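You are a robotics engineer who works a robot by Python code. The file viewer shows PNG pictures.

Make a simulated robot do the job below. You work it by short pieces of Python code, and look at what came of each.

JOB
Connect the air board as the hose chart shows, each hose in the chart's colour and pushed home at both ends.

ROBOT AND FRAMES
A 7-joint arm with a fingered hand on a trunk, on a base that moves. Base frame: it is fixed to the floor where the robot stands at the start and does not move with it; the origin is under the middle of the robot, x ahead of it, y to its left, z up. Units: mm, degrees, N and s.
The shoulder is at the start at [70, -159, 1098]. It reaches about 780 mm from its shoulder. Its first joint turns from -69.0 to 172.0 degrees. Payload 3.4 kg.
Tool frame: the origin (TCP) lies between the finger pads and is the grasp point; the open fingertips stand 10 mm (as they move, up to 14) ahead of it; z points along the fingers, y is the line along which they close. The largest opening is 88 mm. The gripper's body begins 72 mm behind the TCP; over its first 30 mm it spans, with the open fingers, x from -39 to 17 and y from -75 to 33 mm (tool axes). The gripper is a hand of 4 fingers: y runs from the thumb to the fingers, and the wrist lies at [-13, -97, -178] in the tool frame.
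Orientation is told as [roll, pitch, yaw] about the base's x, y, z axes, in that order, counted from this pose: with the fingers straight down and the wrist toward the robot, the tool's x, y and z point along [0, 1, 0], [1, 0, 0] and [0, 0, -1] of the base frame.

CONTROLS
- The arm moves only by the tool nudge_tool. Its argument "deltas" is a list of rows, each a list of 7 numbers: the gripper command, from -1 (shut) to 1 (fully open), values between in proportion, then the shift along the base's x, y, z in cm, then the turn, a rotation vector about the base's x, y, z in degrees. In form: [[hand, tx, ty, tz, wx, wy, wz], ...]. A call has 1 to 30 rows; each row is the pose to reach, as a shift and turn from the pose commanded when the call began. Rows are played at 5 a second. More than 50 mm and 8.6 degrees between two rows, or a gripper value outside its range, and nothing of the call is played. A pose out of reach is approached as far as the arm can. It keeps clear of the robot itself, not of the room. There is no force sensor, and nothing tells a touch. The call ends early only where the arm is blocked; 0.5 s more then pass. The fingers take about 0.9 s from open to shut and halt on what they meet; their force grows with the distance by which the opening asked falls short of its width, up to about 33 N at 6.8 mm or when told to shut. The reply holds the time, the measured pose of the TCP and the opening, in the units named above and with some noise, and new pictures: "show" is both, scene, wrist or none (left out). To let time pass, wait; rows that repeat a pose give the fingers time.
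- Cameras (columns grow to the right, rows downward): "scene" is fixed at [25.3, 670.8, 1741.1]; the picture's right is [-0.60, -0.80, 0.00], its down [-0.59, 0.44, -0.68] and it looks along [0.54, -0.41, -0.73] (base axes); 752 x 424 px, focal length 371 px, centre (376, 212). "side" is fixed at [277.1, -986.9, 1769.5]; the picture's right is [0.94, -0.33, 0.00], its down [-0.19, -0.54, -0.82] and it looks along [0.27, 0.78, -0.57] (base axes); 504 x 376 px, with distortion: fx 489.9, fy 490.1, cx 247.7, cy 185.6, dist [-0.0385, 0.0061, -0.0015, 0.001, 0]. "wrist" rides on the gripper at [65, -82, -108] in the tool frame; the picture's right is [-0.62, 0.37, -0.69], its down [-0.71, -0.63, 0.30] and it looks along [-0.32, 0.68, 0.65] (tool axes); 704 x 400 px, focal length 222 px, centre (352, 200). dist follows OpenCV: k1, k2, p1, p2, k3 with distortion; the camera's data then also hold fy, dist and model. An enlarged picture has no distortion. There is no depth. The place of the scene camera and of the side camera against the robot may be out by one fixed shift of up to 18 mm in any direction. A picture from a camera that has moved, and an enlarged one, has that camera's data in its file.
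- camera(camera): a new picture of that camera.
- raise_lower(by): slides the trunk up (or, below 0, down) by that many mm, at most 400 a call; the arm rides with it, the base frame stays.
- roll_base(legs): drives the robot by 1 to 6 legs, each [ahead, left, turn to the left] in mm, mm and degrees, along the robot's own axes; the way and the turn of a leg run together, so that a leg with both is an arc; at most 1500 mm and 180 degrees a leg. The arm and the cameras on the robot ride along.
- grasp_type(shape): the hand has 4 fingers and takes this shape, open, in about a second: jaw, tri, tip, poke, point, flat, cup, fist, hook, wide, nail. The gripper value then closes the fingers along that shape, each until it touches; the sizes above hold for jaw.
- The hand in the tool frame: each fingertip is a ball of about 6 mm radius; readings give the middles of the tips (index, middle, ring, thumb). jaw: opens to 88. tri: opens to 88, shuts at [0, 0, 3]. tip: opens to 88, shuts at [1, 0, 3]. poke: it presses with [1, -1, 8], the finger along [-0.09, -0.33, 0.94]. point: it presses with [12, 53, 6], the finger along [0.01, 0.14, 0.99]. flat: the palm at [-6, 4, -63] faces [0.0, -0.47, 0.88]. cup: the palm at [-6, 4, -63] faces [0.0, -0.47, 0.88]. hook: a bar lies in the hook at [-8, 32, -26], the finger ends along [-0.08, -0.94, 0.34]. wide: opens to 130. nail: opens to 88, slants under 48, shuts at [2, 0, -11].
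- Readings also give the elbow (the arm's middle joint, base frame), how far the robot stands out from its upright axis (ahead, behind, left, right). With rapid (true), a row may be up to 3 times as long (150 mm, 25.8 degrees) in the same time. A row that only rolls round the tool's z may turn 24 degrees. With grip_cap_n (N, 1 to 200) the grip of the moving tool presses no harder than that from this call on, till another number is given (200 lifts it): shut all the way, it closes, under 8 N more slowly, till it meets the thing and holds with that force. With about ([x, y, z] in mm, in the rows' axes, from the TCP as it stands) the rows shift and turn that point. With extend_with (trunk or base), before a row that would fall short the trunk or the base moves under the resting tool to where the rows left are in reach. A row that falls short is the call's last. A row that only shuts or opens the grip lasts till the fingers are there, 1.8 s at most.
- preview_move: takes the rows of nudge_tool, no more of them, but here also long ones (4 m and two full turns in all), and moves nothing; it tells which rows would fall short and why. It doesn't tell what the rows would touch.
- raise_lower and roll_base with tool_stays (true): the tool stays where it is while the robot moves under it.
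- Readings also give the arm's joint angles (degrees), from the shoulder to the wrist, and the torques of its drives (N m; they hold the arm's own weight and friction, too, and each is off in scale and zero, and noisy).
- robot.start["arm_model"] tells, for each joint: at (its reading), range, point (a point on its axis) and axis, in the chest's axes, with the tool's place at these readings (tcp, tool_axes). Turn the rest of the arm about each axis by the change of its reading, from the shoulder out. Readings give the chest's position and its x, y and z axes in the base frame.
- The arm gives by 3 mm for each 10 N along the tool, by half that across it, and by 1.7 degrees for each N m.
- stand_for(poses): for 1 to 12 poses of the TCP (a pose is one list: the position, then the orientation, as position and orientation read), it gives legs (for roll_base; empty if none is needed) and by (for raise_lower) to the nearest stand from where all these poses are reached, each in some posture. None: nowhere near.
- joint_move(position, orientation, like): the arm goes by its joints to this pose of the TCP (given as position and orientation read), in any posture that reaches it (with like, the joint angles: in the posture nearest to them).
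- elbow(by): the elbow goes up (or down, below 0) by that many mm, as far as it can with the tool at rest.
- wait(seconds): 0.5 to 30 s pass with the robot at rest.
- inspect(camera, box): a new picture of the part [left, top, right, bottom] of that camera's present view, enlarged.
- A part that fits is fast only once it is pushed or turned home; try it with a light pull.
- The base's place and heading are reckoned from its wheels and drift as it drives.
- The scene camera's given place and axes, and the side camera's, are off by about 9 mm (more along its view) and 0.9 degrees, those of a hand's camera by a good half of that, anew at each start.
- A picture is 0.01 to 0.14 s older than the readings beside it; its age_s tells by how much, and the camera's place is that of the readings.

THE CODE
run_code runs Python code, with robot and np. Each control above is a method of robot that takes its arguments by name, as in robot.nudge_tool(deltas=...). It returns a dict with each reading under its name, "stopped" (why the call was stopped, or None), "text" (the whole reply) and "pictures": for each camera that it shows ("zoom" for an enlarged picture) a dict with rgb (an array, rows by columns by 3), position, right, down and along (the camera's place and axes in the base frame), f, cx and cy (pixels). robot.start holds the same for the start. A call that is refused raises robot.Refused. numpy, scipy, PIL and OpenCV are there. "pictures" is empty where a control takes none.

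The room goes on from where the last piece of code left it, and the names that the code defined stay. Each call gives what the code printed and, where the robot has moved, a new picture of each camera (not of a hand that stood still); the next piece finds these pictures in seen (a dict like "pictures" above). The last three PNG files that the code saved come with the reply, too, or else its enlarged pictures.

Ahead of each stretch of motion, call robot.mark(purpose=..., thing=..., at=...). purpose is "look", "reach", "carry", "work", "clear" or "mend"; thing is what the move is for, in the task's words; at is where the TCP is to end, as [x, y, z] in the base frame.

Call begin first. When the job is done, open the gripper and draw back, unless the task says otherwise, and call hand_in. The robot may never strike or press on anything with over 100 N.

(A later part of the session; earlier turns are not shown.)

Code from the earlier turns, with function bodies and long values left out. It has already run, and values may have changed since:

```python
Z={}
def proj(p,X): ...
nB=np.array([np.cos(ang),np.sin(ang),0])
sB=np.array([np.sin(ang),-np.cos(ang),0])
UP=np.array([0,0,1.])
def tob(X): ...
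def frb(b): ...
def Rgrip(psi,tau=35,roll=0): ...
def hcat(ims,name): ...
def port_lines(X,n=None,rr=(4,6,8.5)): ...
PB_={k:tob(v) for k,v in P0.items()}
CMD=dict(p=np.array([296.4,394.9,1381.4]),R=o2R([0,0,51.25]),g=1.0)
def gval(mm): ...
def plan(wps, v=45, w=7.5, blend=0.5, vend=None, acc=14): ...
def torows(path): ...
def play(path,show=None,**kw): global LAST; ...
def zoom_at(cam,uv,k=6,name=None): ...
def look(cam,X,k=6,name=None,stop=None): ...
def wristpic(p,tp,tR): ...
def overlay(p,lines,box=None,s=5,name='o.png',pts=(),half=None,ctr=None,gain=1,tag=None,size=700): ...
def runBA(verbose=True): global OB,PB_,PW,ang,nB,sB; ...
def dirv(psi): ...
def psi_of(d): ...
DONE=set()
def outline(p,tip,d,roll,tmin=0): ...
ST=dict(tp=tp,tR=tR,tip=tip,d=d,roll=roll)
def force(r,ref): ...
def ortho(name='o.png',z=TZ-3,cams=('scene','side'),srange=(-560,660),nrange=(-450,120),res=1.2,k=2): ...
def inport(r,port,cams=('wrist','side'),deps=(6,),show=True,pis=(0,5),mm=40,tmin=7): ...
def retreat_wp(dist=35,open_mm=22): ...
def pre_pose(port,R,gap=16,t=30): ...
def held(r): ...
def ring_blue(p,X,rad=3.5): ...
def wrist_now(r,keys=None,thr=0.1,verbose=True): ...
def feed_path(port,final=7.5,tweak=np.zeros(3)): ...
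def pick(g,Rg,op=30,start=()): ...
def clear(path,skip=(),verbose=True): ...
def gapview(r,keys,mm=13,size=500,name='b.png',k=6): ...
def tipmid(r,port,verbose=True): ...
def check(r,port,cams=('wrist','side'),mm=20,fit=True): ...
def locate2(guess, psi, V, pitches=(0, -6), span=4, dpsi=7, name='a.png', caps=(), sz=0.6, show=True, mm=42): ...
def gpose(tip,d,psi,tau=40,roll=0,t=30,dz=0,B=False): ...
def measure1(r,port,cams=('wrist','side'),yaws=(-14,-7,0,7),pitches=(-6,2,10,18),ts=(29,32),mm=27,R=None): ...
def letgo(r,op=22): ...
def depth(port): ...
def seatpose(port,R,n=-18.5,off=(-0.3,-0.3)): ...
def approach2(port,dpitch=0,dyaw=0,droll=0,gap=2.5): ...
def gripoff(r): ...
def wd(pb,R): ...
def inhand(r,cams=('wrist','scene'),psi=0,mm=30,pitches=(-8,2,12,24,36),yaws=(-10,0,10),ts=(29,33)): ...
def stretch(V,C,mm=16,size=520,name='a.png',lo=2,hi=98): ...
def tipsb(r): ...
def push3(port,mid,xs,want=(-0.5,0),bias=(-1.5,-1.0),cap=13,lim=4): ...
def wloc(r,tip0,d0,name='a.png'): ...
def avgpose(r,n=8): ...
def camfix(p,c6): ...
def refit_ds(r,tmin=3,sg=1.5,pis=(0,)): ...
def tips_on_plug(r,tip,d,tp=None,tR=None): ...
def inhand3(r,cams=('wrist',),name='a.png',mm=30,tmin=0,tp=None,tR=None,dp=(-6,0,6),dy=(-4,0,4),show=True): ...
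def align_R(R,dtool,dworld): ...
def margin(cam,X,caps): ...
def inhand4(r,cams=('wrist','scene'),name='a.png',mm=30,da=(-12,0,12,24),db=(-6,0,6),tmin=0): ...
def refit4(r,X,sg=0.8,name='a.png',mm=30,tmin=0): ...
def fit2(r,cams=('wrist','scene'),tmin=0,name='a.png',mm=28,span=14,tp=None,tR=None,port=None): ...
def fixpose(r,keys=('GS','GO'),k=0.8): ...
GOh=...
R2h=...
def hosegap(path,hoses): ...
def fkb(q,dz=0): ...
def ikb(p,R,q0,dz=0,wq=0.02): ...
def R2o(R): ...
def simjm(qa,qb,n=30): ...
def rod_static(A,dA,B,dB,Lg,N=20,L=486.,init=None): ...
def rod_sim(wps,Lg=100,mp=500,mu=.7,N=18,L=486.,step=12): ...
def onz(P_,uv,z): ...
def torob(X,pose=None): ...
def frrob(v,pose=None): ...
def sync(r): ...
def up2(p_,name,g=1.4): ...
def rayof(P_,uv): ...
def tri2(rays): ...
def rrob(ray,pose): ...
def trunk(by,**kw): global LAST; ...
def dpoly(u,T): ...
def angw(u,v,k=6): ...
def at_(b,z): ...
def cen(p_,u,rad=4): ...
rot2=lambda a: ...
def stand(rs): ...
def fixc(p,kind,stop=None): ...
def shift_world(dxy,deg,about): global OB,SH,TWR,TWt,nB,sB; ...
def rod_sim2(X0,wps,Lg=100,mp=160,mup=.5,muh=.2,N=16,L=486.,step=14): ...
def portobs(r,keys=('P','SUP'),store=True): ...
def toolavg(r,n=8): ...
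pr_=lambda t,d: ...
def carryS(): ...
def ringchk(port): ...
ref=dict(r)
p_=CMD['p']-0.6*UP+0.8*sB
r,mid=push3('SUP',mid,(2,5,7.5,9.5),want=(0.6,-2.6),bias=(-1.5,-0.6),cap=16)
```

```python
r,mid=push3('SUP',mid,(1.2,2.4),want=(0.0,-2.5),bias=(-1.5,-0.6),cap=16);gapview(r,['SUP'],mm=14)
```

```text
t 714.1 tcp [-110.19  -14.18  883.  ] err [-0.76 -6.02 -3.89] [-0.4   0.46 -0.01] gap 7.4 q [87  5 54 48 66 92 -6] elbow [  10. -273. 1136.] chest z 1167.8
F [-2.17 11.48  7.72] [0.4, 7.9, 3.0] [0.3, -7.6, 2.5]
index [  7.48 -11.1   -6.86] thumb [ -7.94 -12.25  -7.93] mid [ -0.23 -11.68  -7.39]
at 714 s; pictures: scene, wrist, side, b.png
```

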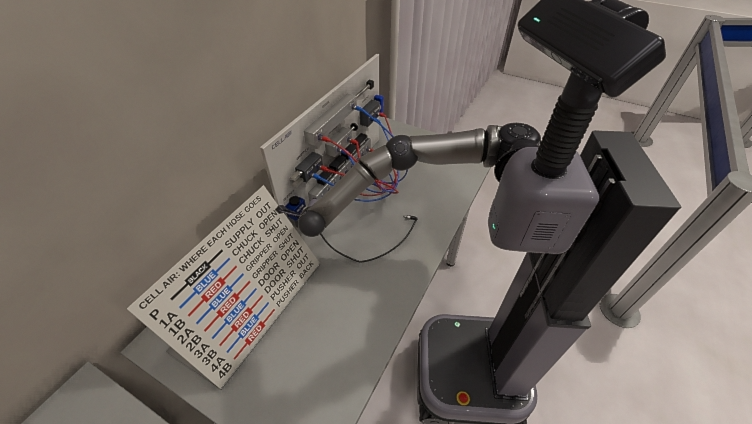

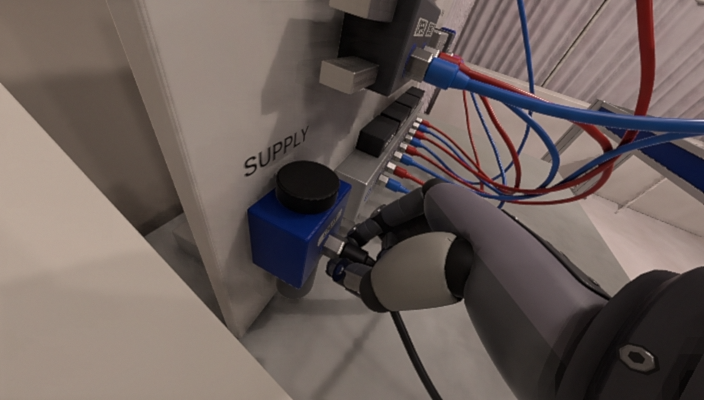

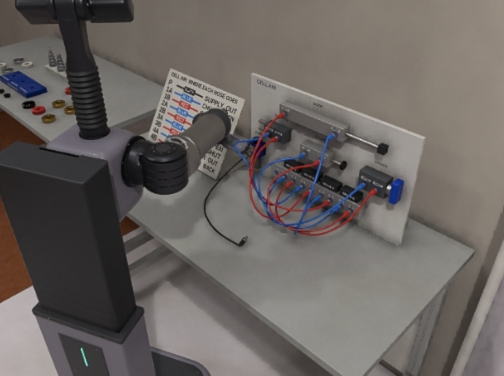

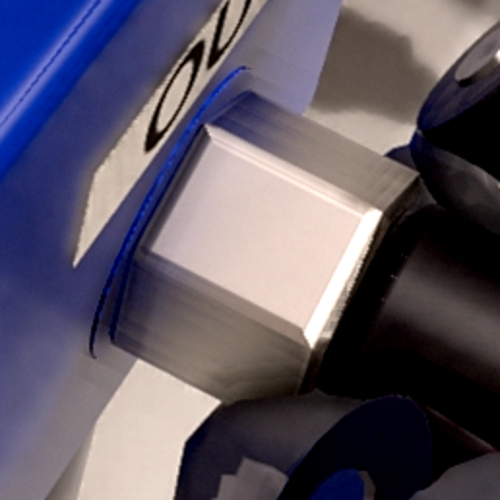

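```python
robot.mark(purpose='clear',thing='black hose at SUPPLY OUT',at=(CMD['p']+50*(0.75*UP-0.66*nB)).tolist())
r=letgo(r,24);print(r['fingertips']);inport(r,'SUP',cams=('wrist',),deps=(11,12),pis=(0,),tmin=12);gapview(r,['SUP'],mm=14,name='a.png')
```

```text
t 715.0 tcp [-112.16  -14.32  881.6 ] err [-1.93  0.16 -1.21] [-0.25 -0.02 -0.27] gap 18.9 q [87  4 54 49 66 92 -6] elbow [  10. -278. 1138.] chest z 1169.6
[[-0.3, 14.2, 3.0], [-7.1, -2.6, -48.3], [-20.2, -3.8, -54.5], [-0.1, -13.0, 3.0]]
ports [('P', 0.12)] corr [ 0.32  0.33 -0.11] res 0.2
plug tip [-110.33   11.31  887.95] yaw 0.1 pitch -0.9 roll -5 inliers [47] of [48]
plug tip [-109.61   11.94  886.94] yaw -2.1 pitch -3.8 roll -11 inliers [47] of [49]
tips rel port [ 12.1  -11.84  -6.91] [-14.98 -12.96  -9.28] tool err [-1.91  0.42 -0.34]
at 715 s; pictures: scene, wrist, side, b.png, a.png
```

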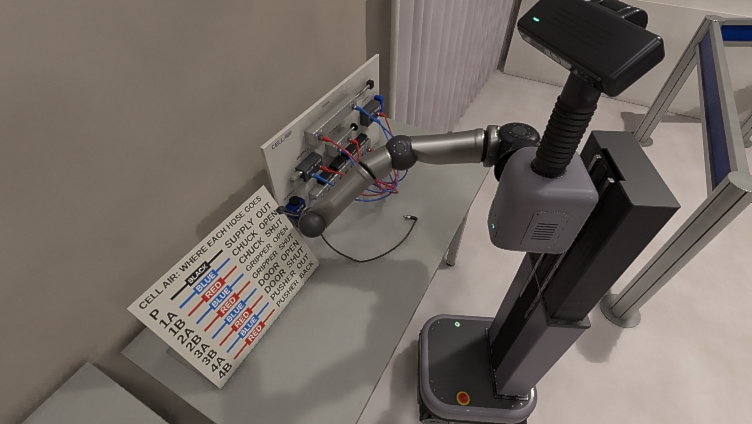

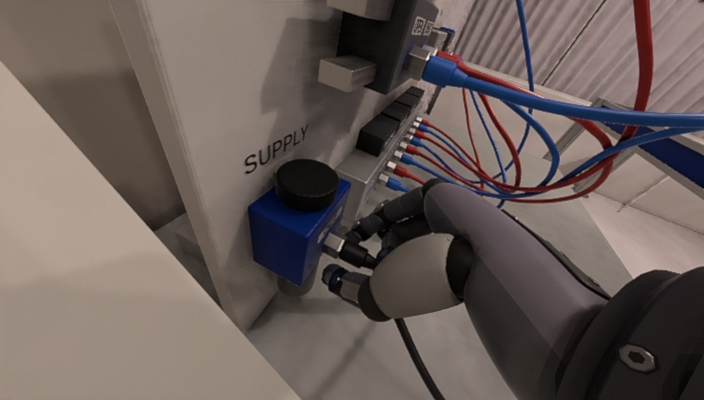

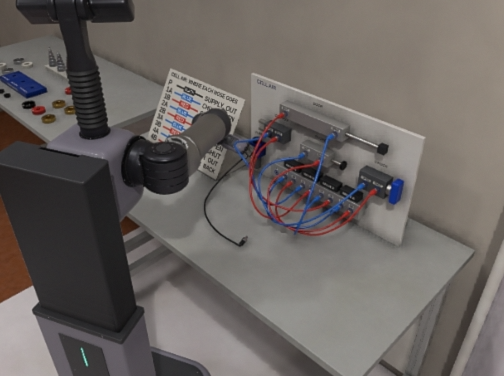

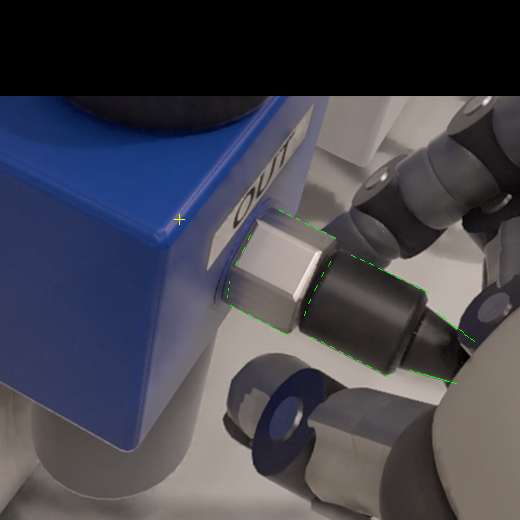

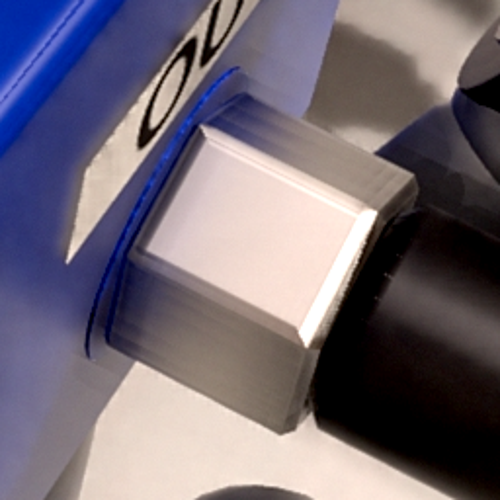

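```python
tp_,tR_=wrist_now(r);w_=fixc(wristpic(Z['c_f'],tp_,tR_),'wrist');w_.update(f=222.4,cx=352,cy=200);ims=[]
for k_ in ('SUP','GO'):
    C_=PW[k_]-12*nB;p_=fixc(wristpic(zoom_at('wrist',proj(w_,C_),6),tp_,tR_),'wrist')
    ls=port_lines(PW[k_],rr=(9,))+port_lines(PW[k_]-12*nB,rr=(6.5,))+port_lines(PW[k_]-28*nB,rr=(6.5,))
    ims.append(overlay(p_,ls,name=None,ctr=C_,half=25*p_['f']/((C_-p_['position'])@p_['along']),gain=1.8,size=700))
hcat(ims,'a.png')
```

```text
ports [('P', 0.12)] corr [ 0.32  0.33 -0.11] res 0.2
at 715 s; pictures: a.png
```

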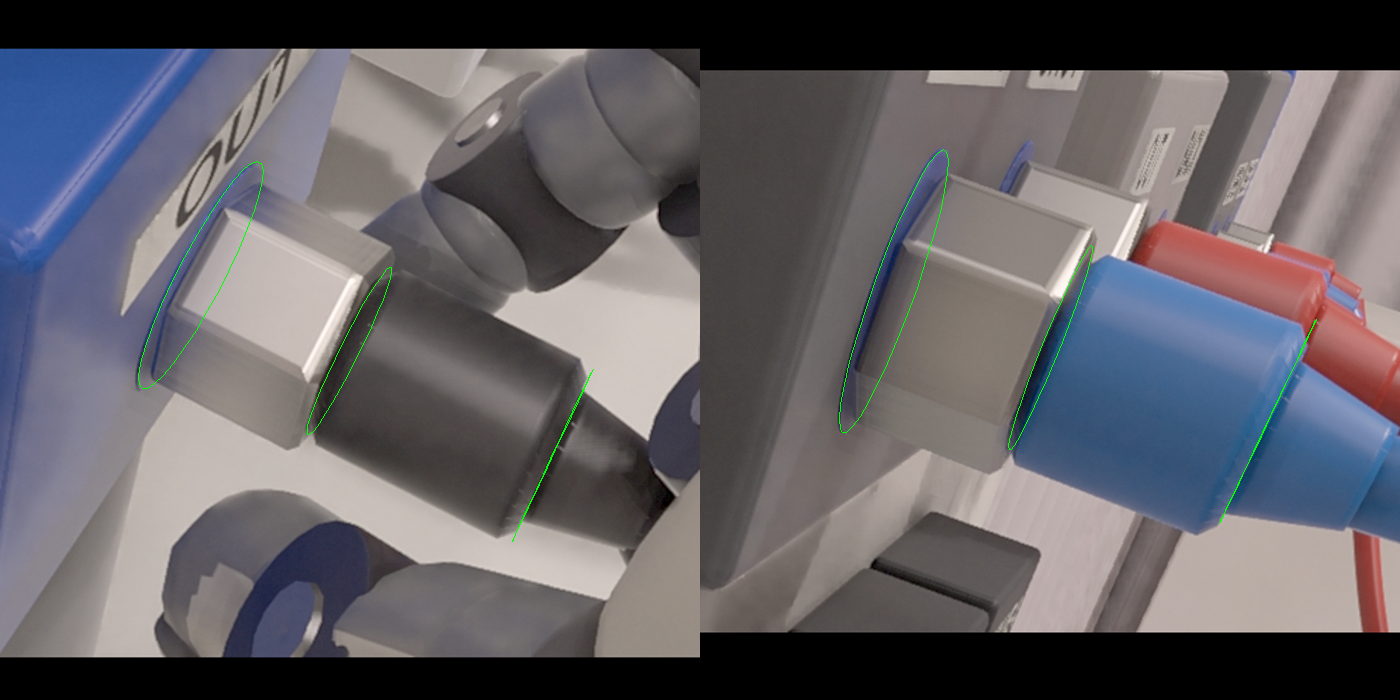

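```python
DONE.add('SUP')
ortho('b.png',z=787,cams=('scene','side'),srange=(-260,260),nrange=(-450,-60),res=0.6)
```

```text
at 715 s; pictures: b.png
```

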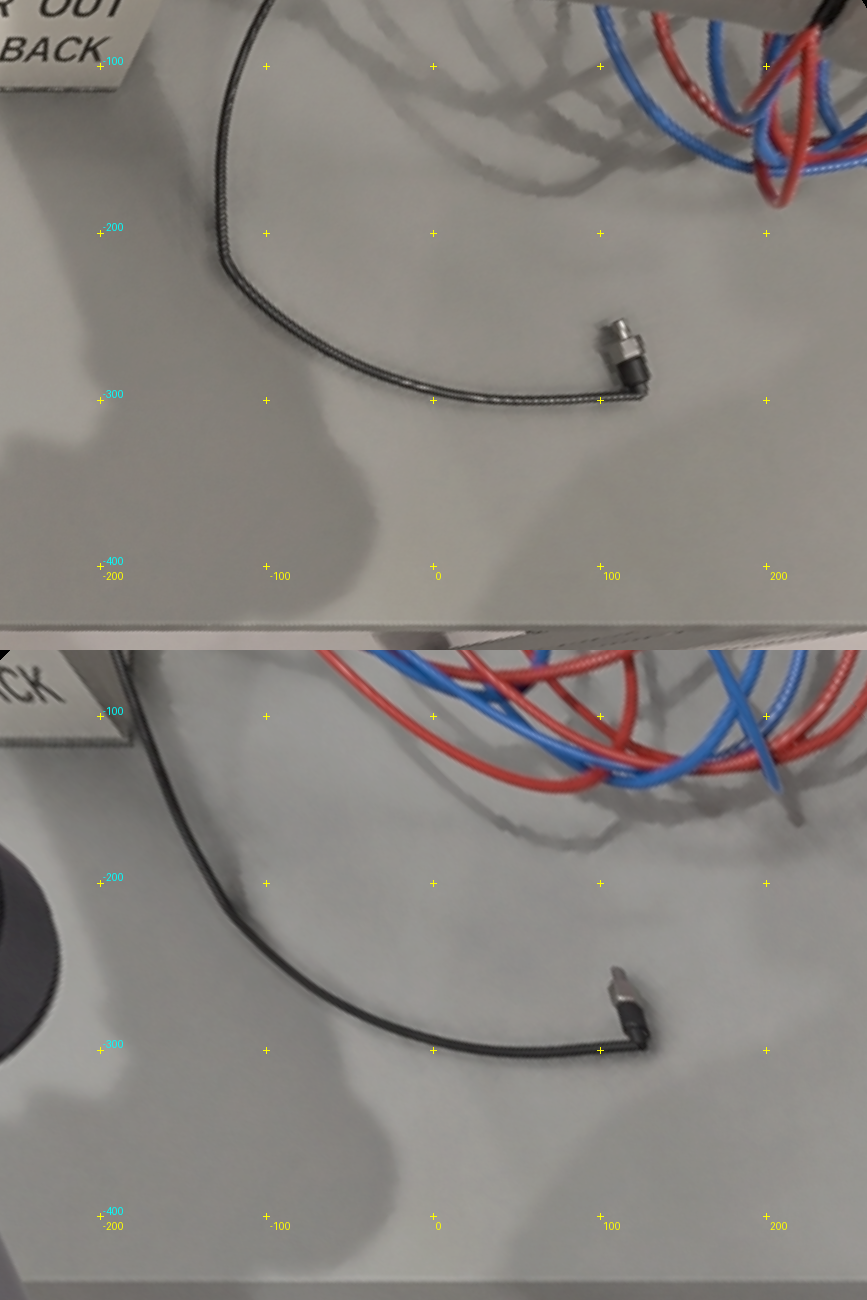

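```python
V_=[look(c_,frb([117,-273,787]),6) for c_ in('scene','side')]
tipE,dE=locate2(frb([111,-252,787]),17,V_,pitches=(0,-4),name='a.png');psiE=psi_of(dE);print(tob(tipE),psiE)
dE=dirv(psiE);tipE=frb([*tob(tipE)[:2],787.7]);gE,RE=gpose(tipE,dE,psiE,34,-2.5,31.5,-1.5);print(tob(gE))
H1A=np.array([np.interp(np.linspace(0,5,40),range(6),c) for c in np.array([(39,-36,852),(42,-80,845),(55,-125,838),(85,-165,835),(130,-185,835),(190,-180,845)]).T]).T
go=[retreat_wp(50,24),(frb([-95,-270,915]),Rgrip(8,34,-4),gval(24),42),(gE+55*UP-25*nB-25*sB,RE,gval(24),42),(gE+28*UP,RE,gval(24),20)]
RpP=Rgrip(0,34,-14)
def carryP(): return [(frb([25,-262,835]),Rgrip(10,34,-8),-1),(frb([-12,-185,852]),Rgrip(2,34,-13),-1),(pre_pose('P',RpP,18,31),RpP,-1,24)]
path=plan(go,v=42);print(len(path));clear(path,skip=('SUP',));print(hosegap(path,[GOh,R2h,H1A]))
path2=plan(go+[(gE,RE,-1),(gE+25*UP,RE,-1)]+carryP()+[(pre_pose('P',RpP,-14,31),RpP,-1)],v=45);clear(path2[len(path):]);print(len(path2),hosegap(path2[len(path):],[GOh,R2h,H1A]))
print(robot.preview_move(deltas=torows(path2[::2]+[path2[-1]]))['text'])
```

```text
plug tip [ 110.52 -251.99  787.11] yaw 16.7 pitch 0.0 roll -1 inliers [61, 58] of [70, 64]
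plug tip [ 110.53 -251.97  787.1 ] yaw 16.7 pitch -0.0 roll 60 inliers [61, 58] of [70, 65]
[ 110.52 -251.99  787.11] 16.727642701910796
[ 121.19 -284.29  788.17]
17
clear [('sup', (np.float64(22.2), 'ix', 0)), ('chart', (np.float64(32.6), 'th', 0)), ('table', (np.float64(38.1), 'kn5', 16)), ('plugGO', (np.float64(39.7), 'ix2', 1))]
(np.float64(23.4), 'ix2', 3, 0)
clear [('plug1A', (np.float64(17.2), 'kn2', 12)), ('table', (np.float64(21.1), 'kn5', 0)), ('man', (np.float64(23.3), 'ix', 12)), ('sup', (np.float64(31.7), 'cam', 12))]
30 (np.float64(23.4), 'kn2', 12, 2)
every row is in reach
fingertips at the last pose, as now bent (base frame): [[825.0, 289.0, 856.0], [783.0, 296.0, 889.0], [769.0, 290.0, 886.0], [813.0, 312.0, 850.0]]
at 715 s; pictures: scene, wrist, side, a.png
```

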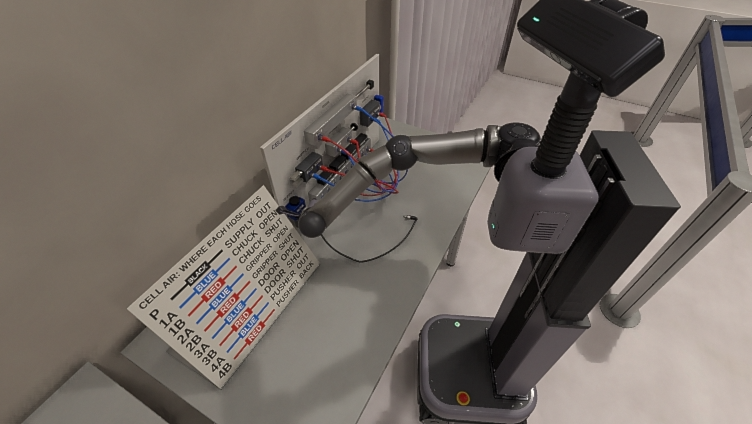

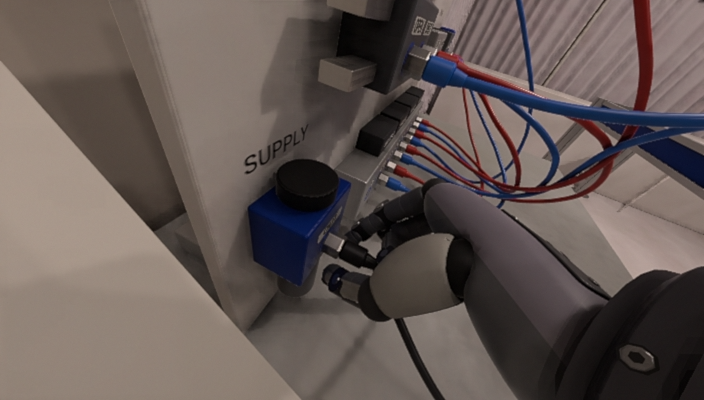

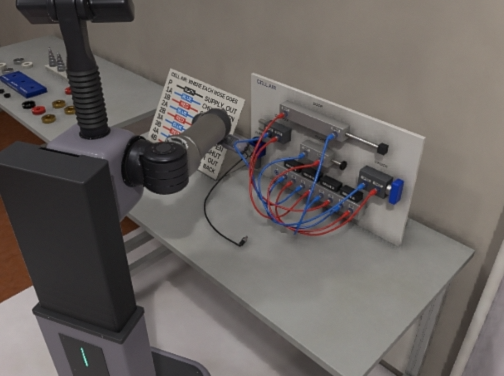

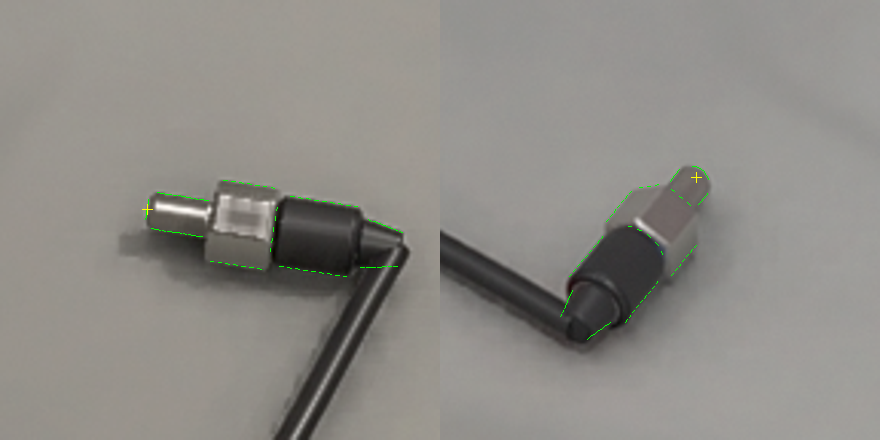

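```python
c_=CMD['p'].copy()
go=[(c_+1.5*sB+2*UP-2*nB,CMD['R'],gval(29),4),(c_+1.5*sB+50*(0.7*UP-0.7*nB),CMD['R'],gval(29),20),(frb([-105,-270,912]),Rgrip(8,34,-4),gval(28),42),(gE+55*UP-25*nB-25*sB,RE,gval(24),42),(gE+28*UP,RE,gval(24),20)]
path=plan(go,v=42);print(hosegap(path,[GOh,R2h,H1A]))
robot.mark(purpose='reach',thing='black hose, second plug',at=gE.tolist())
r=play(path);t1,d1=wloc(r,tipE,dE);print(tob(t1),psi_of(d1));tipsb(r);portobs(r,keys=('P',))
```

```text
(np.float64(23.0), 'ix2', 4, 0)
t 719.3 tcp [ 120.28 -283.81  816.3 ] err [-0.9   0.48  0.13] [ 0.07 -0.07  0.19] gap 24.4 q [100  16  11 139  46  87  67] elbow [  78. -249. 1191.] chest z 1170.6
plug tip [ 110.36 -252.58  787.7 ] yaw 16.6 pitch -0.1 roll 2 inliers [55] of [57]
plug tip [ 110.35 -252.58  787.73] yaw 16.6 pitch -0.1 roll 2 inliers [55] of [56]
wrist - fixed cams [-0.16 -0.59  0.  ] tool est - cmd [-0.93 -0.05  0.16]
[ 110.36 -252.58  787.7 ] 16.550707914062507
index [ 137.63 -276.45  813.63] thumb [ 101.91 -288.28  813.18]
P hidden
at 719 s; pictures: scene, wrist, side, a.png
```

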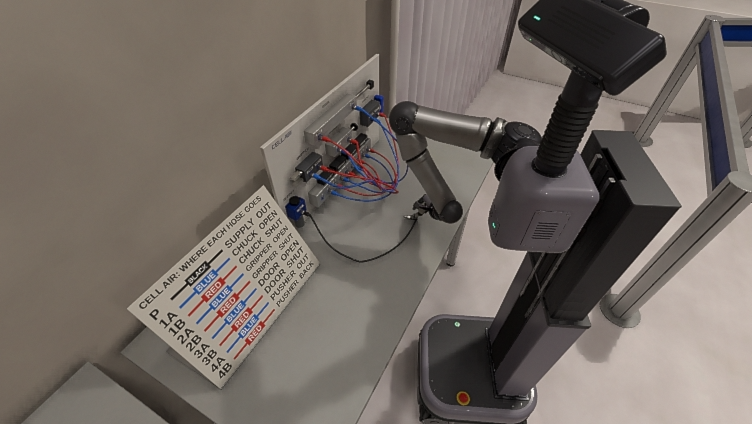

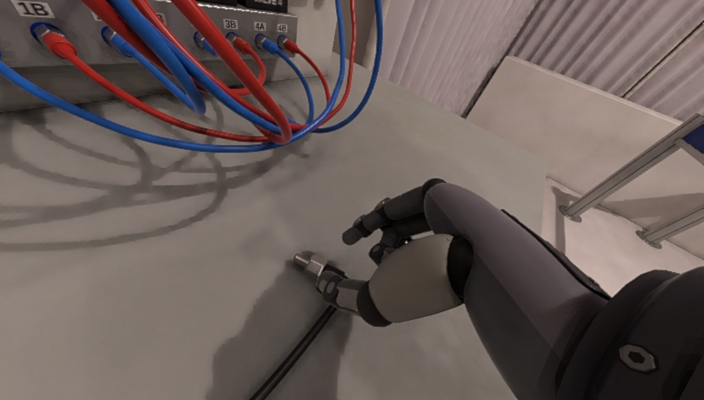

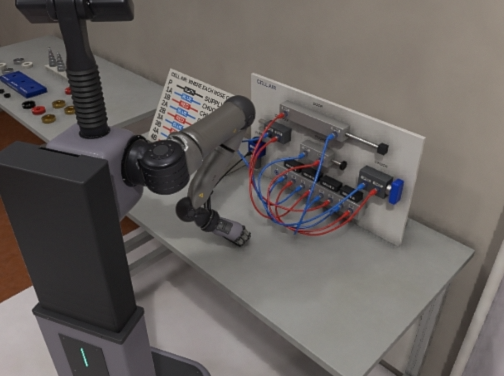

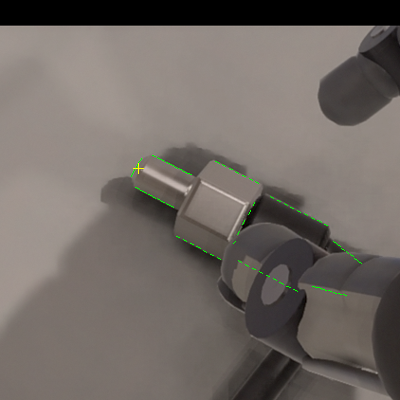

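```python
gE2=gE+0.5*sB-0.3*UP
r,ok=pick(gE2,RE,op=24);print(ok);tipsb(r)
if ok:
    robot.mark(purpose='carry',thing='black hose to port P',at=pre_pose('P',RpP,-12,31).tolist())
    r=play(plan([(gE2+24*UP,RE,-1)],v=14));print(r['fingertips'],held(r))
    tipH,dH=inhand(r,cams=('wrist','scene','side'),psi=psiE,pitches=(-16,-8,0,8),yaws=(-8,0,8),ts=(31,))
```

```text
t 720.7 tcp [ 120.34 -286.4   789.6 ] err [-1.35 -2.11  2.23] [ 0.07 -0.07  0.19] gap 24.6 q [ 94  15  11 134  44  87  68] elbow [  75. -252. 1159.] chest z 1172.0
t 722.4 tcp [ 120.29 -286.94  789.1 ] err [-1.39 -2.65  1.73] [ 0.07 -0.07  0.19] gap 11.6 q [ 94  15  11 134  44  87  68] elbow [  75. -252. 1159.] chest z 1171.8
[[0.5, 9.4, 3.4], [-6.7, -3.0, -44.6], [-20.4, -6.5, -51.5], [3.7, -13.7, 2.8]]
True
index [ 128.71 -281.95  786.98] thumb [ 105.86 -286.48  788.26]
t 723.6 tcp [ 118.95 -286.27  811.4 ] err [-2.74 -1.98 -0.47] [ 0.14 -0.15  0.09] gap 9.6 q [ 99  16  11 138  46  87  67] elbow [  77. -249. 1185.] chest z 1171.7
[[0.8, 10.1, 4.7], [-6.8, -2.5, -46.7], [-20.0, -4.9, -52.9], [1.0, -13.7, 2.6]] True
ports [] corr [0. 0. 0.] res -1.0
plug tip [ 101.81 -255.83  802.96] yaw 26.5 pitch -11.3 roll -1 inliers [26, 20, 0] of [36, 24, 0]
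plug tip [ 102.03 -257.28  803.76] yaw 27.7 pitch -9.1 roll 53 inliers [24, 18, 0] of [33, 21, 0]
axis - tip middle lat,z -1.3 0.2 t 31.9
at 724 s; pictures: scene, wrist, side, a.png
```

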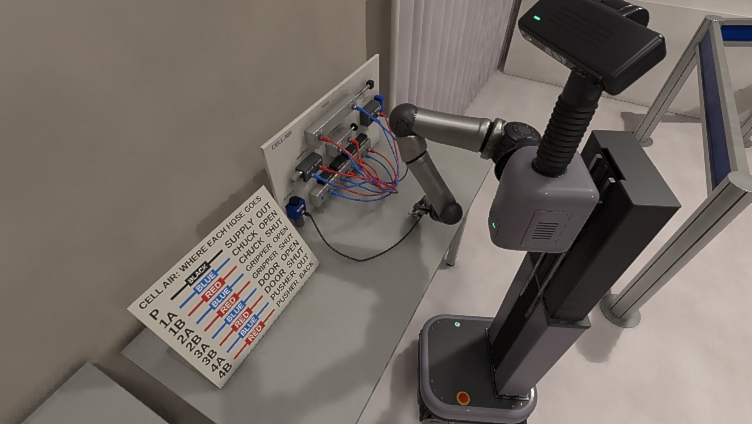

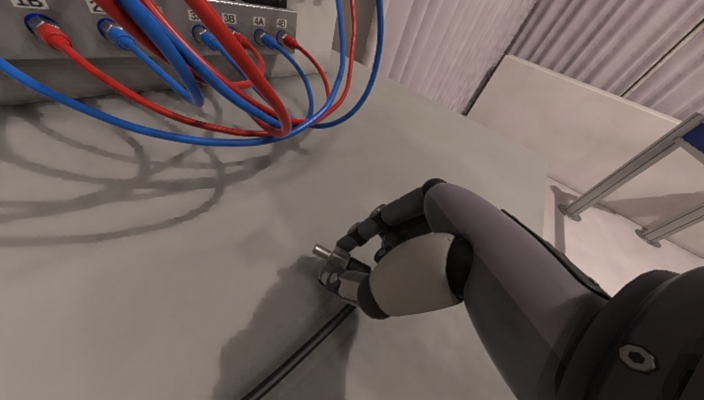

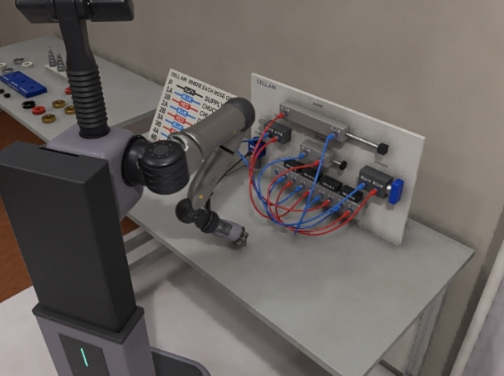

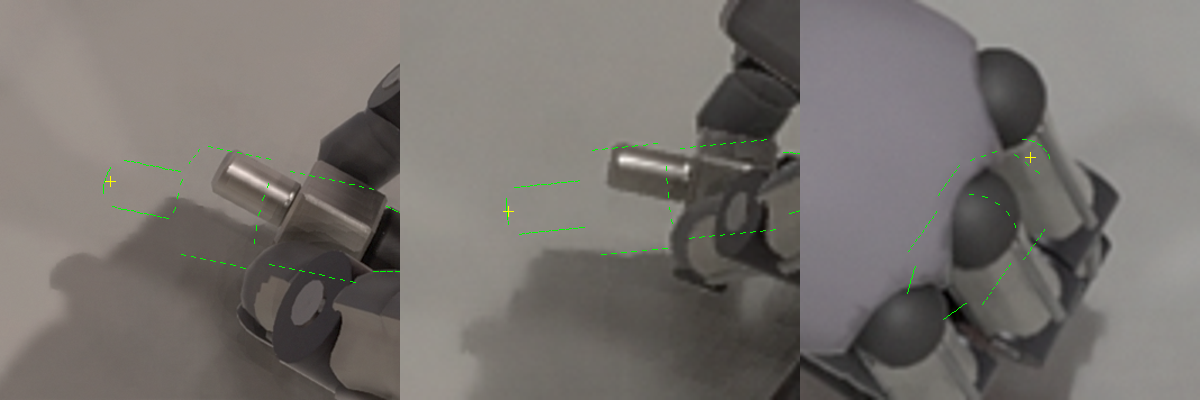

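```python
tipH,dH=inhand(r,cams=('wrist','scene'),psi=psiE,pitches=(-12,-4,4,12),yaws=(-8,0,8),ts=(14,17),mm=24)
```

```text
ports [] corr [0. 0. 0.] res -1.0
plug tip [ 111.27 -267.41  810.52] yaw 18.4 pitch 5.9 roll -10 inliers [45, 36] of [46, 36]
plug tip [ 111.7  -268.64  810.38] yaw 18.7 pitch 6.4 roll 49 inliers [41, 32] of [45, 34]
axis - tip middle lat,z -0.3 -0.2 t 16.9
at 724 s; pictures: a.png
```

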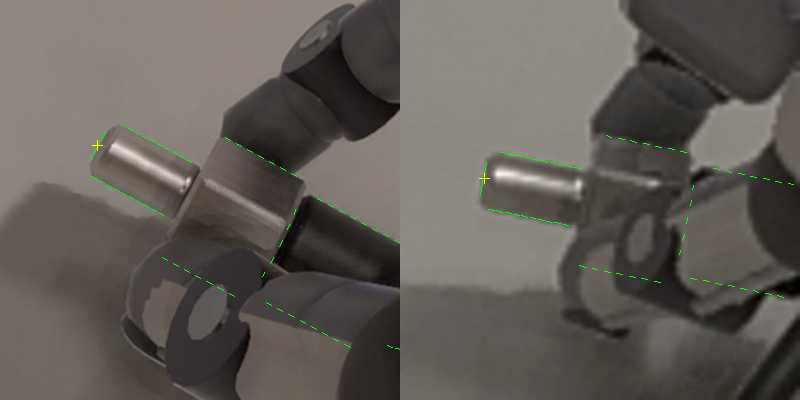

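```python
RpP=Rgrip(-1,31,-14)
path=plan([(frb([25,-255,835]),Rgrip(9,33,-8),-1),(frb([-10,-175,852]),Rgrip(1,32,-13),-1),(pre_pose('P',RpP,24,17),RpP,-1,28)],v=36,w=6.5);print(len(path))
ext=[(pre_pose('P',RpP,-7,17),RpP,-1)];clear(path+ext);print(hosegap(path+ext,[GOh,R2h,H1A]))
pv=robot.preview_move(deltas=torows(path+ext))['text'];print(pv[:40])
if pv.startswith('every row'):
    r=play(path,grip_cap_n=10);print(r['fingertips'],held(r))
    if held(r): measure1(r,'P',cams=('wrist','scene','side'),pitches=(0,10,20,30),yaws=(-7,0,7),ts=(17,));gripoff(r)
```

```text
13
clear [('man', (np.float64(14.9), 'ix', 13)), ('plug1A', (np.float64(18.8), 'kn2', 13)), ('sup', (np.float64(23.6), 'cam', 13)), ('board', (np.float64(32.8), 'cam', 13))]
(np.float64(20.3), 'w2', 13, 0)
every row is in reach
fingertips at the 
t 726.8 tcp [ -0.17 -44.65 854.7 ] err [-1.91 -0.86 -0.72] [-0.1  -0.26  0.36] gap 9.0 q [97 10 30 70 84 86  3] elbow [  41. -261. 1181.] chest z 1170.2
[[-0.5, 10.5, 4.5], [-6.8, -2.5, -46.7], [-20.0, -4.9, -52.9], [1.9, -13.0, 2.3]] True
ports [('P', 0.45)] corr [ 0.32 -0.4   0.58] res 0.2
plug tip [ -1.05 -24.71 853.65] yaw -1.9 pitch 6.0 roll 49 inliers [43, 4, 16] of [45, 4, 18]
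plug tip [ -1.15 -24.77 853.78] yaw -1.7 pitch 6.2 roll 48 inliers [41, 4, 17] of [43, 4, 19]
t 17.4 off [-0.05  0.52  0.06] radial-10.8 [-0.61  0.18 -0.16] tau 30.8 | tip - port (s,n,z) [ -1.05 -24.71   1.42]
axis - fingertip middle (s,z) [-0.67 -0.38] t 17.7
at 727 s; pictures: scene, wrist, side, b.png
```

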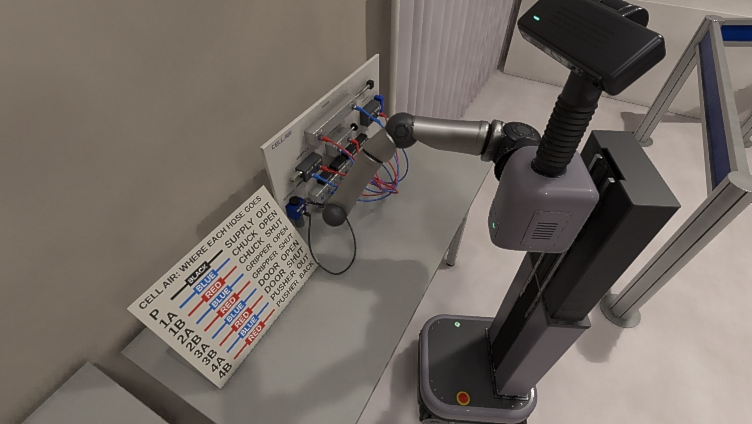

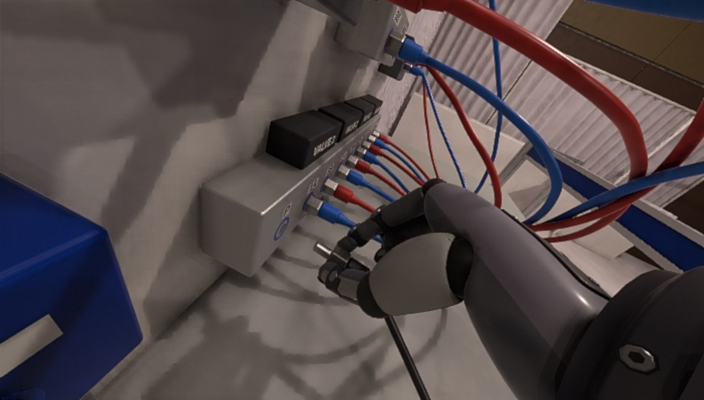

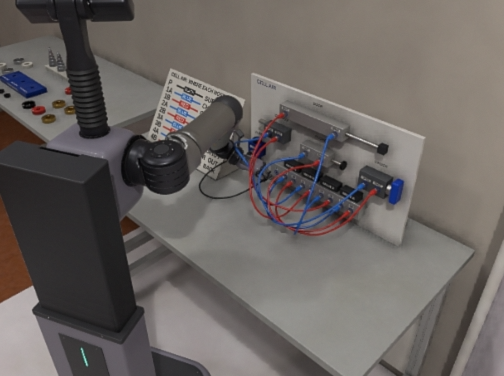

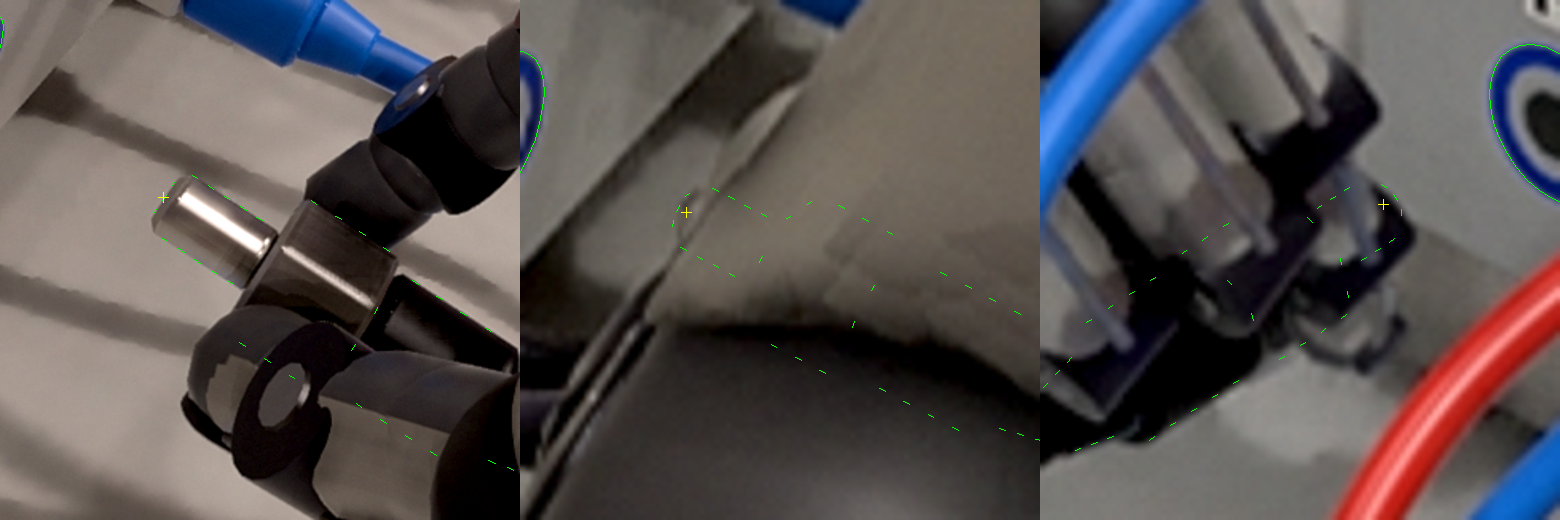

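```python
tp_,tR_=ST['tp'],ST['tR'];w_=fixc(wristpic(Z['c_f'],tp_,tR_),'wrist');w_.update(f=222.4,cx=352,cy=200)
pW=fixc(wristpic(zoom_at('wrist',proj(w_,ST['tip']-14*ST['d']),6),tp_,tR_),'wrist')
tip0,d0=ST['tip'].copy(),ST['d'].copy();u_=(tip0-pW['position']);u_/=np.linalg.norm(u_);c_=tip0-17.5*d0;ims=[]
for k_ in (-2.2,0,2.2):
    t_=tip0+k_*u_;d_=(t_-c_)/np.linalg.norm(t_-c_);t_=c_+17.5*d_;print(k_,psi_of(d_),np.degrees(np.arcsin(d_[2])),tob(t_)-PB_['P'])
    ims.append(overlay(pW,outline(pW,t_,d_,ST['roll'],0),name=None,ctr=tip0-16*d0,half=21*pW['f']/((tip0-pW['position'])@pW['along']),gain=2.0,size=560))
hcat(ims,'a.png')
ims=[]
for c2 in ('scene','side'):
    p_=look(c2,tip0-4*d0,6);ims.append(overlay(p_,[],name=None,pts=[c_+17.5*(tip0+k_*u_-c_)/np.linalg.norm(tip0+k_*u_-c_) for k_ in(-2.2,0,2.2)],ctr=tip0-4*d0,half=22*p_['f']/((tip0-p_['position'])@p_['along']),gain=2.0,size=640))
hcat(ims,'b.png')
```

```text
-2.2 3.0979080541138533 11.239029152443873 [ -2.55 -24.97   3.01]
0 -1.8767342481648221 5.976023483052328 [ -1.05 -24.71   1.42]
2.2 -6.693564684205626 0.7375459564823219 [  0.42 -24.73  -0.18]
at 727 s; pictures: a.png, b.png
```

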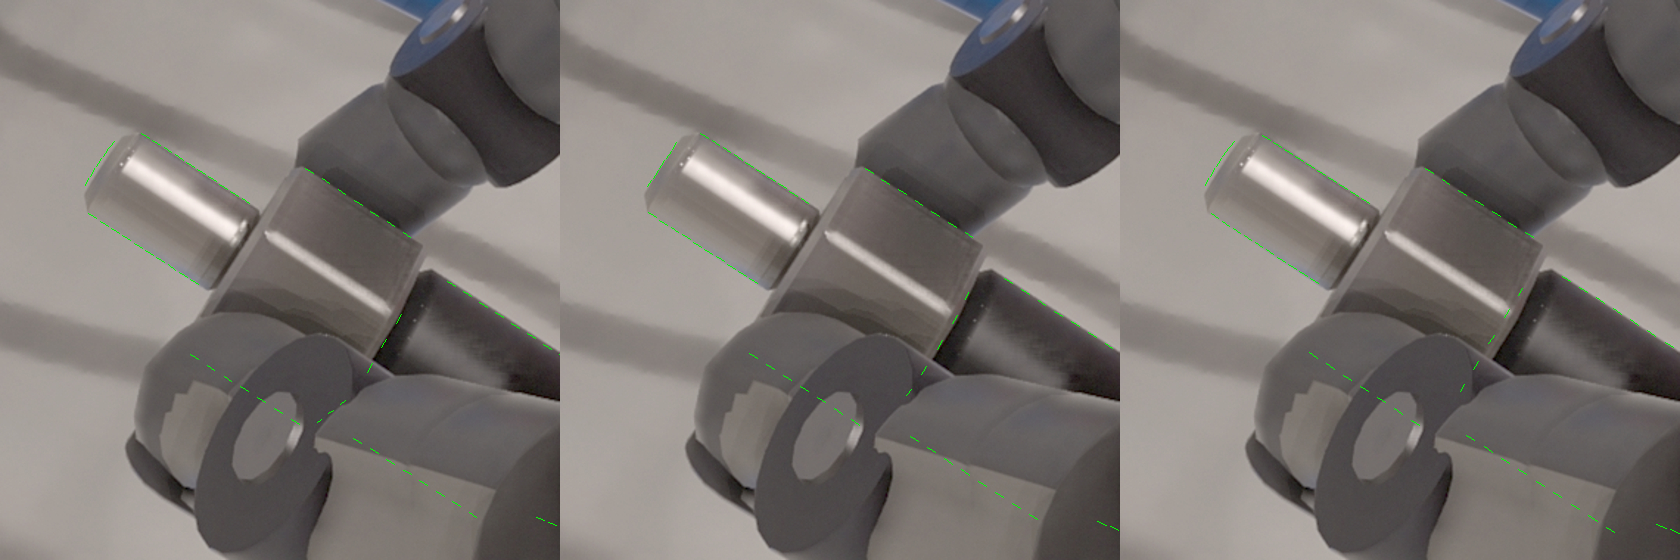

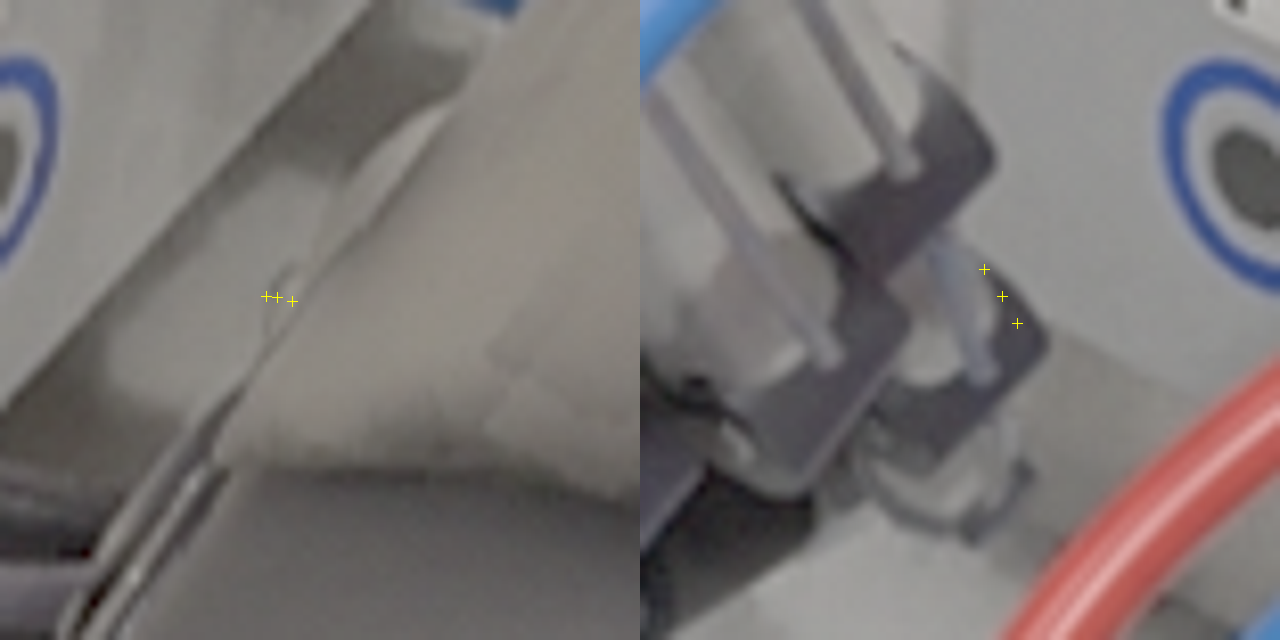

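```python
t_=tip0-0.7*u_;d_=(t_-c_)/np.linalg.norm(t_-c_);ST.update(tip=c_+17.5*d_,d=d_)
r=approach2('P',-2,0);print(r['fingertips'],held(r));print(hosegap([(CMD['p'],CMD['R'],0),(CMD['p']+10*nB,CMD['R'],0)],[GOh,R2h,H1A]));check(r,'P',cams=('wrist',));gripoff(r)
p_=look('side',ST['tip']-4*nB,6);hcat([overlay(p_,outline(p_,ST['tip'],ST['d'],ST['roll'],0)+port_lines(PW['P'],rr=(9,)),name=None,pts=[ST['tip']],ctr=ST['tip']-4*nB,half=22*p_['f']/((ST['tip']-p_['position'])@p_['along']),gain=1.7,size=640)],'a.png')
```

```text
clear [('man', (np.float64(6.4), 'ix', 5)), ('plug1A', (np.float64(17.3), 'kn2', 4)), ('sup', (np.float64(19.8), 'cam', 5)), ('board', (np.float64(21.4), 'cam', 5))]
t 728.3 tcp [  0.97 -23.67 854.  ] err [-2.27 -2.18  0.06] [0.23 0.05 0.13] gap 9.0 q [95 10 30 62 85 85 -4] elbow [  39. -261. 1170.] chest z 1170.2
[[-0.5, 10.5, 4.5], [-6.8, -2.5, -46.7], [-20.0, -4.9, -52.9], [1.9, -13.0, 2.3]] True
(np.float64(18.3), 'w2', 1, 0)
tracked [-0.28 -2.59 -0.17] [-0.26  0.08]
plug tip [ -0.01  -2.62 851.79] yaw -1.3 pitch 4.9 roll 50 inliers [43] of [43]
plug tip [  0.    -2.6  851.79] yaw -1.5 pitch 4.7 roll 50 inliers [43] of [44]
fitted  [-0.01 -2.62 -0.44] [ 0.05 -0.22]
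axis - fingertip middle (s,z) [-0.61 -0.44] t 17.7
at 728 s; pictures: scene, wrist, side, b.png, a.png
```

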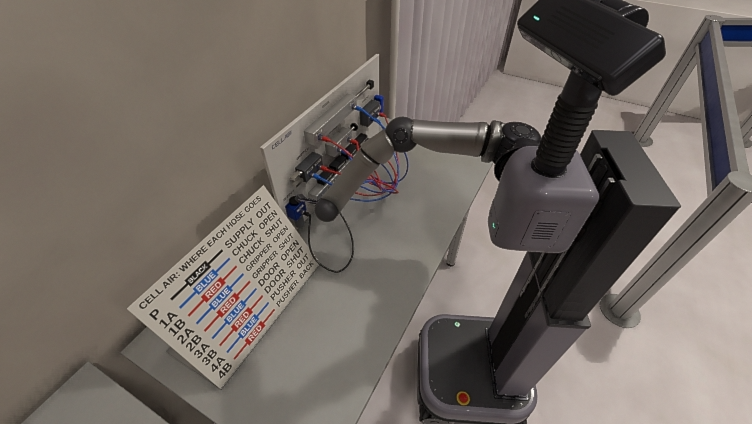

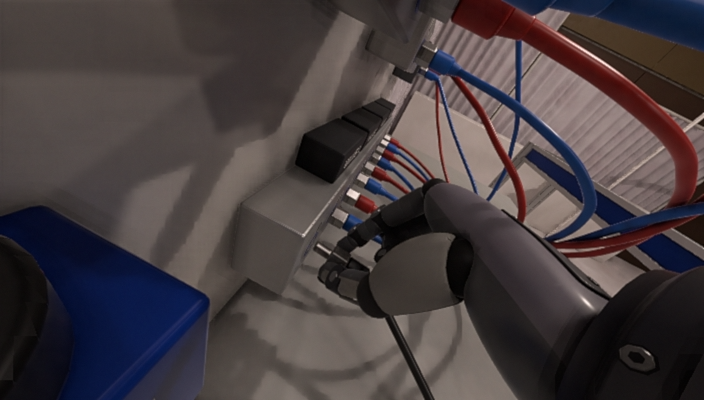

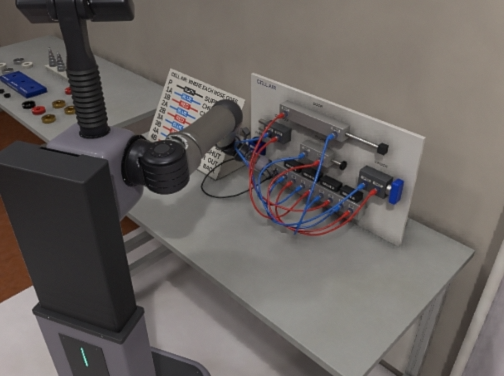

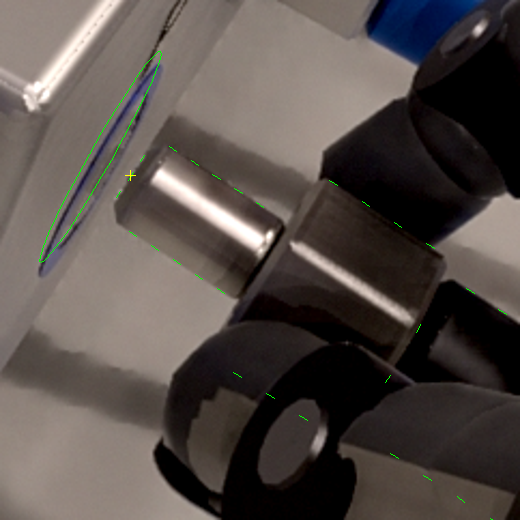

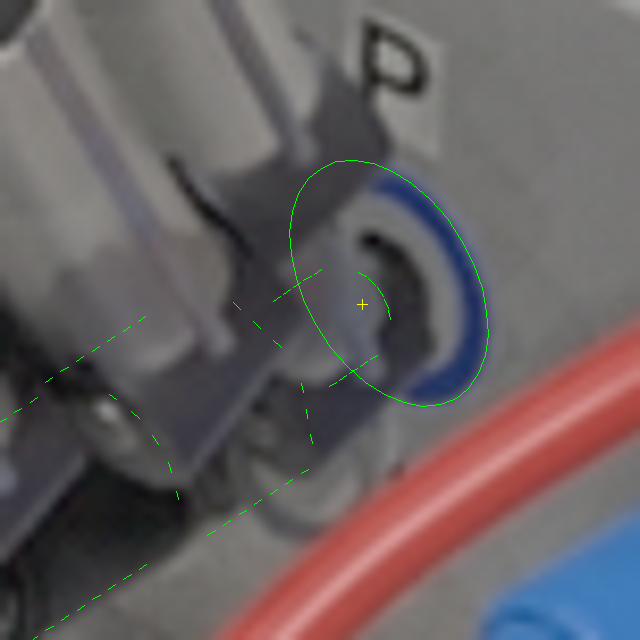

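```python
p_=ST['V'][0];u1,sc_=ring_blue(p_,PW['P'],2.0);o_,dd_=rayof(p_,u1);eP=o_+dd_*((PW['P']-o_)@dd_)-PW['P'];print(sc_,np.array([eP@sB,eP@nB,eP[2]]))
hcat([overlay(p_,port_lines(PW['P']+eP,rr=(9,)),name=None,pts=[ST['tip'],ST['tip']+2.6*ST['d']],ctr=PW['P']-4*nB,half=14*p_['f']/((PW['P']-p_['position'])@p_['along']),gain=1.9,size=700)],'a.png')
print(tob(ST['tp'])-tob(CMD['p']),tob(r['position'])-tob(CMD['p']))
```

```text
0.09232012182474136 [-0.54 -0.46 -0.55]
[-2.47 -1.06 -0.35] [-2.27 -2.18  0.06]
at 728 s; pictures: a.png
```

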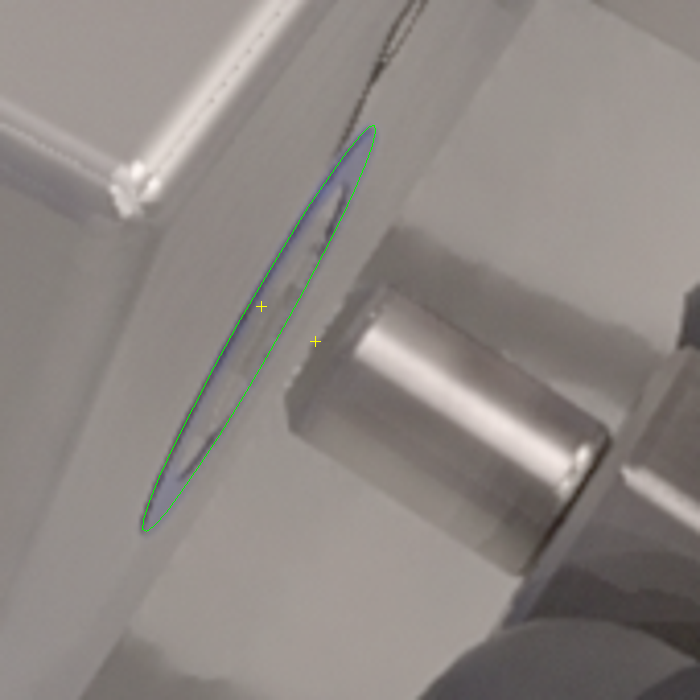

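```python
robot.mark(purpose='work',thing='push black hose home in port P',at=pre_pose('P',CMD['R'],-7,17.5).tolist())
ref=dict(r);r=play(feed_path('P',final=8.5,tweak=eP));print('F',force(r,ref),r['fingertips']);inport(r,'P',cams=('wrist',),deps=(4.5,6.5));mid=tipmid(r,'P')
```

```text
t 729.9 tcp [  1.57 -13.47 856.  ] err [-1.54 -2.57  0.7 ] [0.23 0.05 0.13] gap 9.1 q [94  9 31 59 85 84 -7] elbow [  38. -261. 1166.] chest z 1171.5
F [0.08 4.88 0.11] [[0.6, 8.6, 3.4], [-6.7, -1.7, -48.9], [-20.9, -2.4, -55.1], [1.2, -12.8, 2.4]]
ports [] corr [0. 0. 0.] res -1.0
plug tip [ -0.     4.13 851.29] yaw -8.3 pitch -8.7 roll -1 inliers [29] of [29]
plug tip [ -0.58   3.92 851.78] yaw 0.2 pitch -0.3 roll 31 inliers [27] of [27]
tips rel port [  9.26 -11.83   3.03] [-11.8  -11.65  -0.94] tool err [-2.85 -3.04  0.52]
index [  9.26 -11.83   3.03] thumb [-11.8  -11.65  -0.94] mid [ -1.27 -11.74   1.05]
at 730 s; pictures: scene, wrist, side, b.png
```

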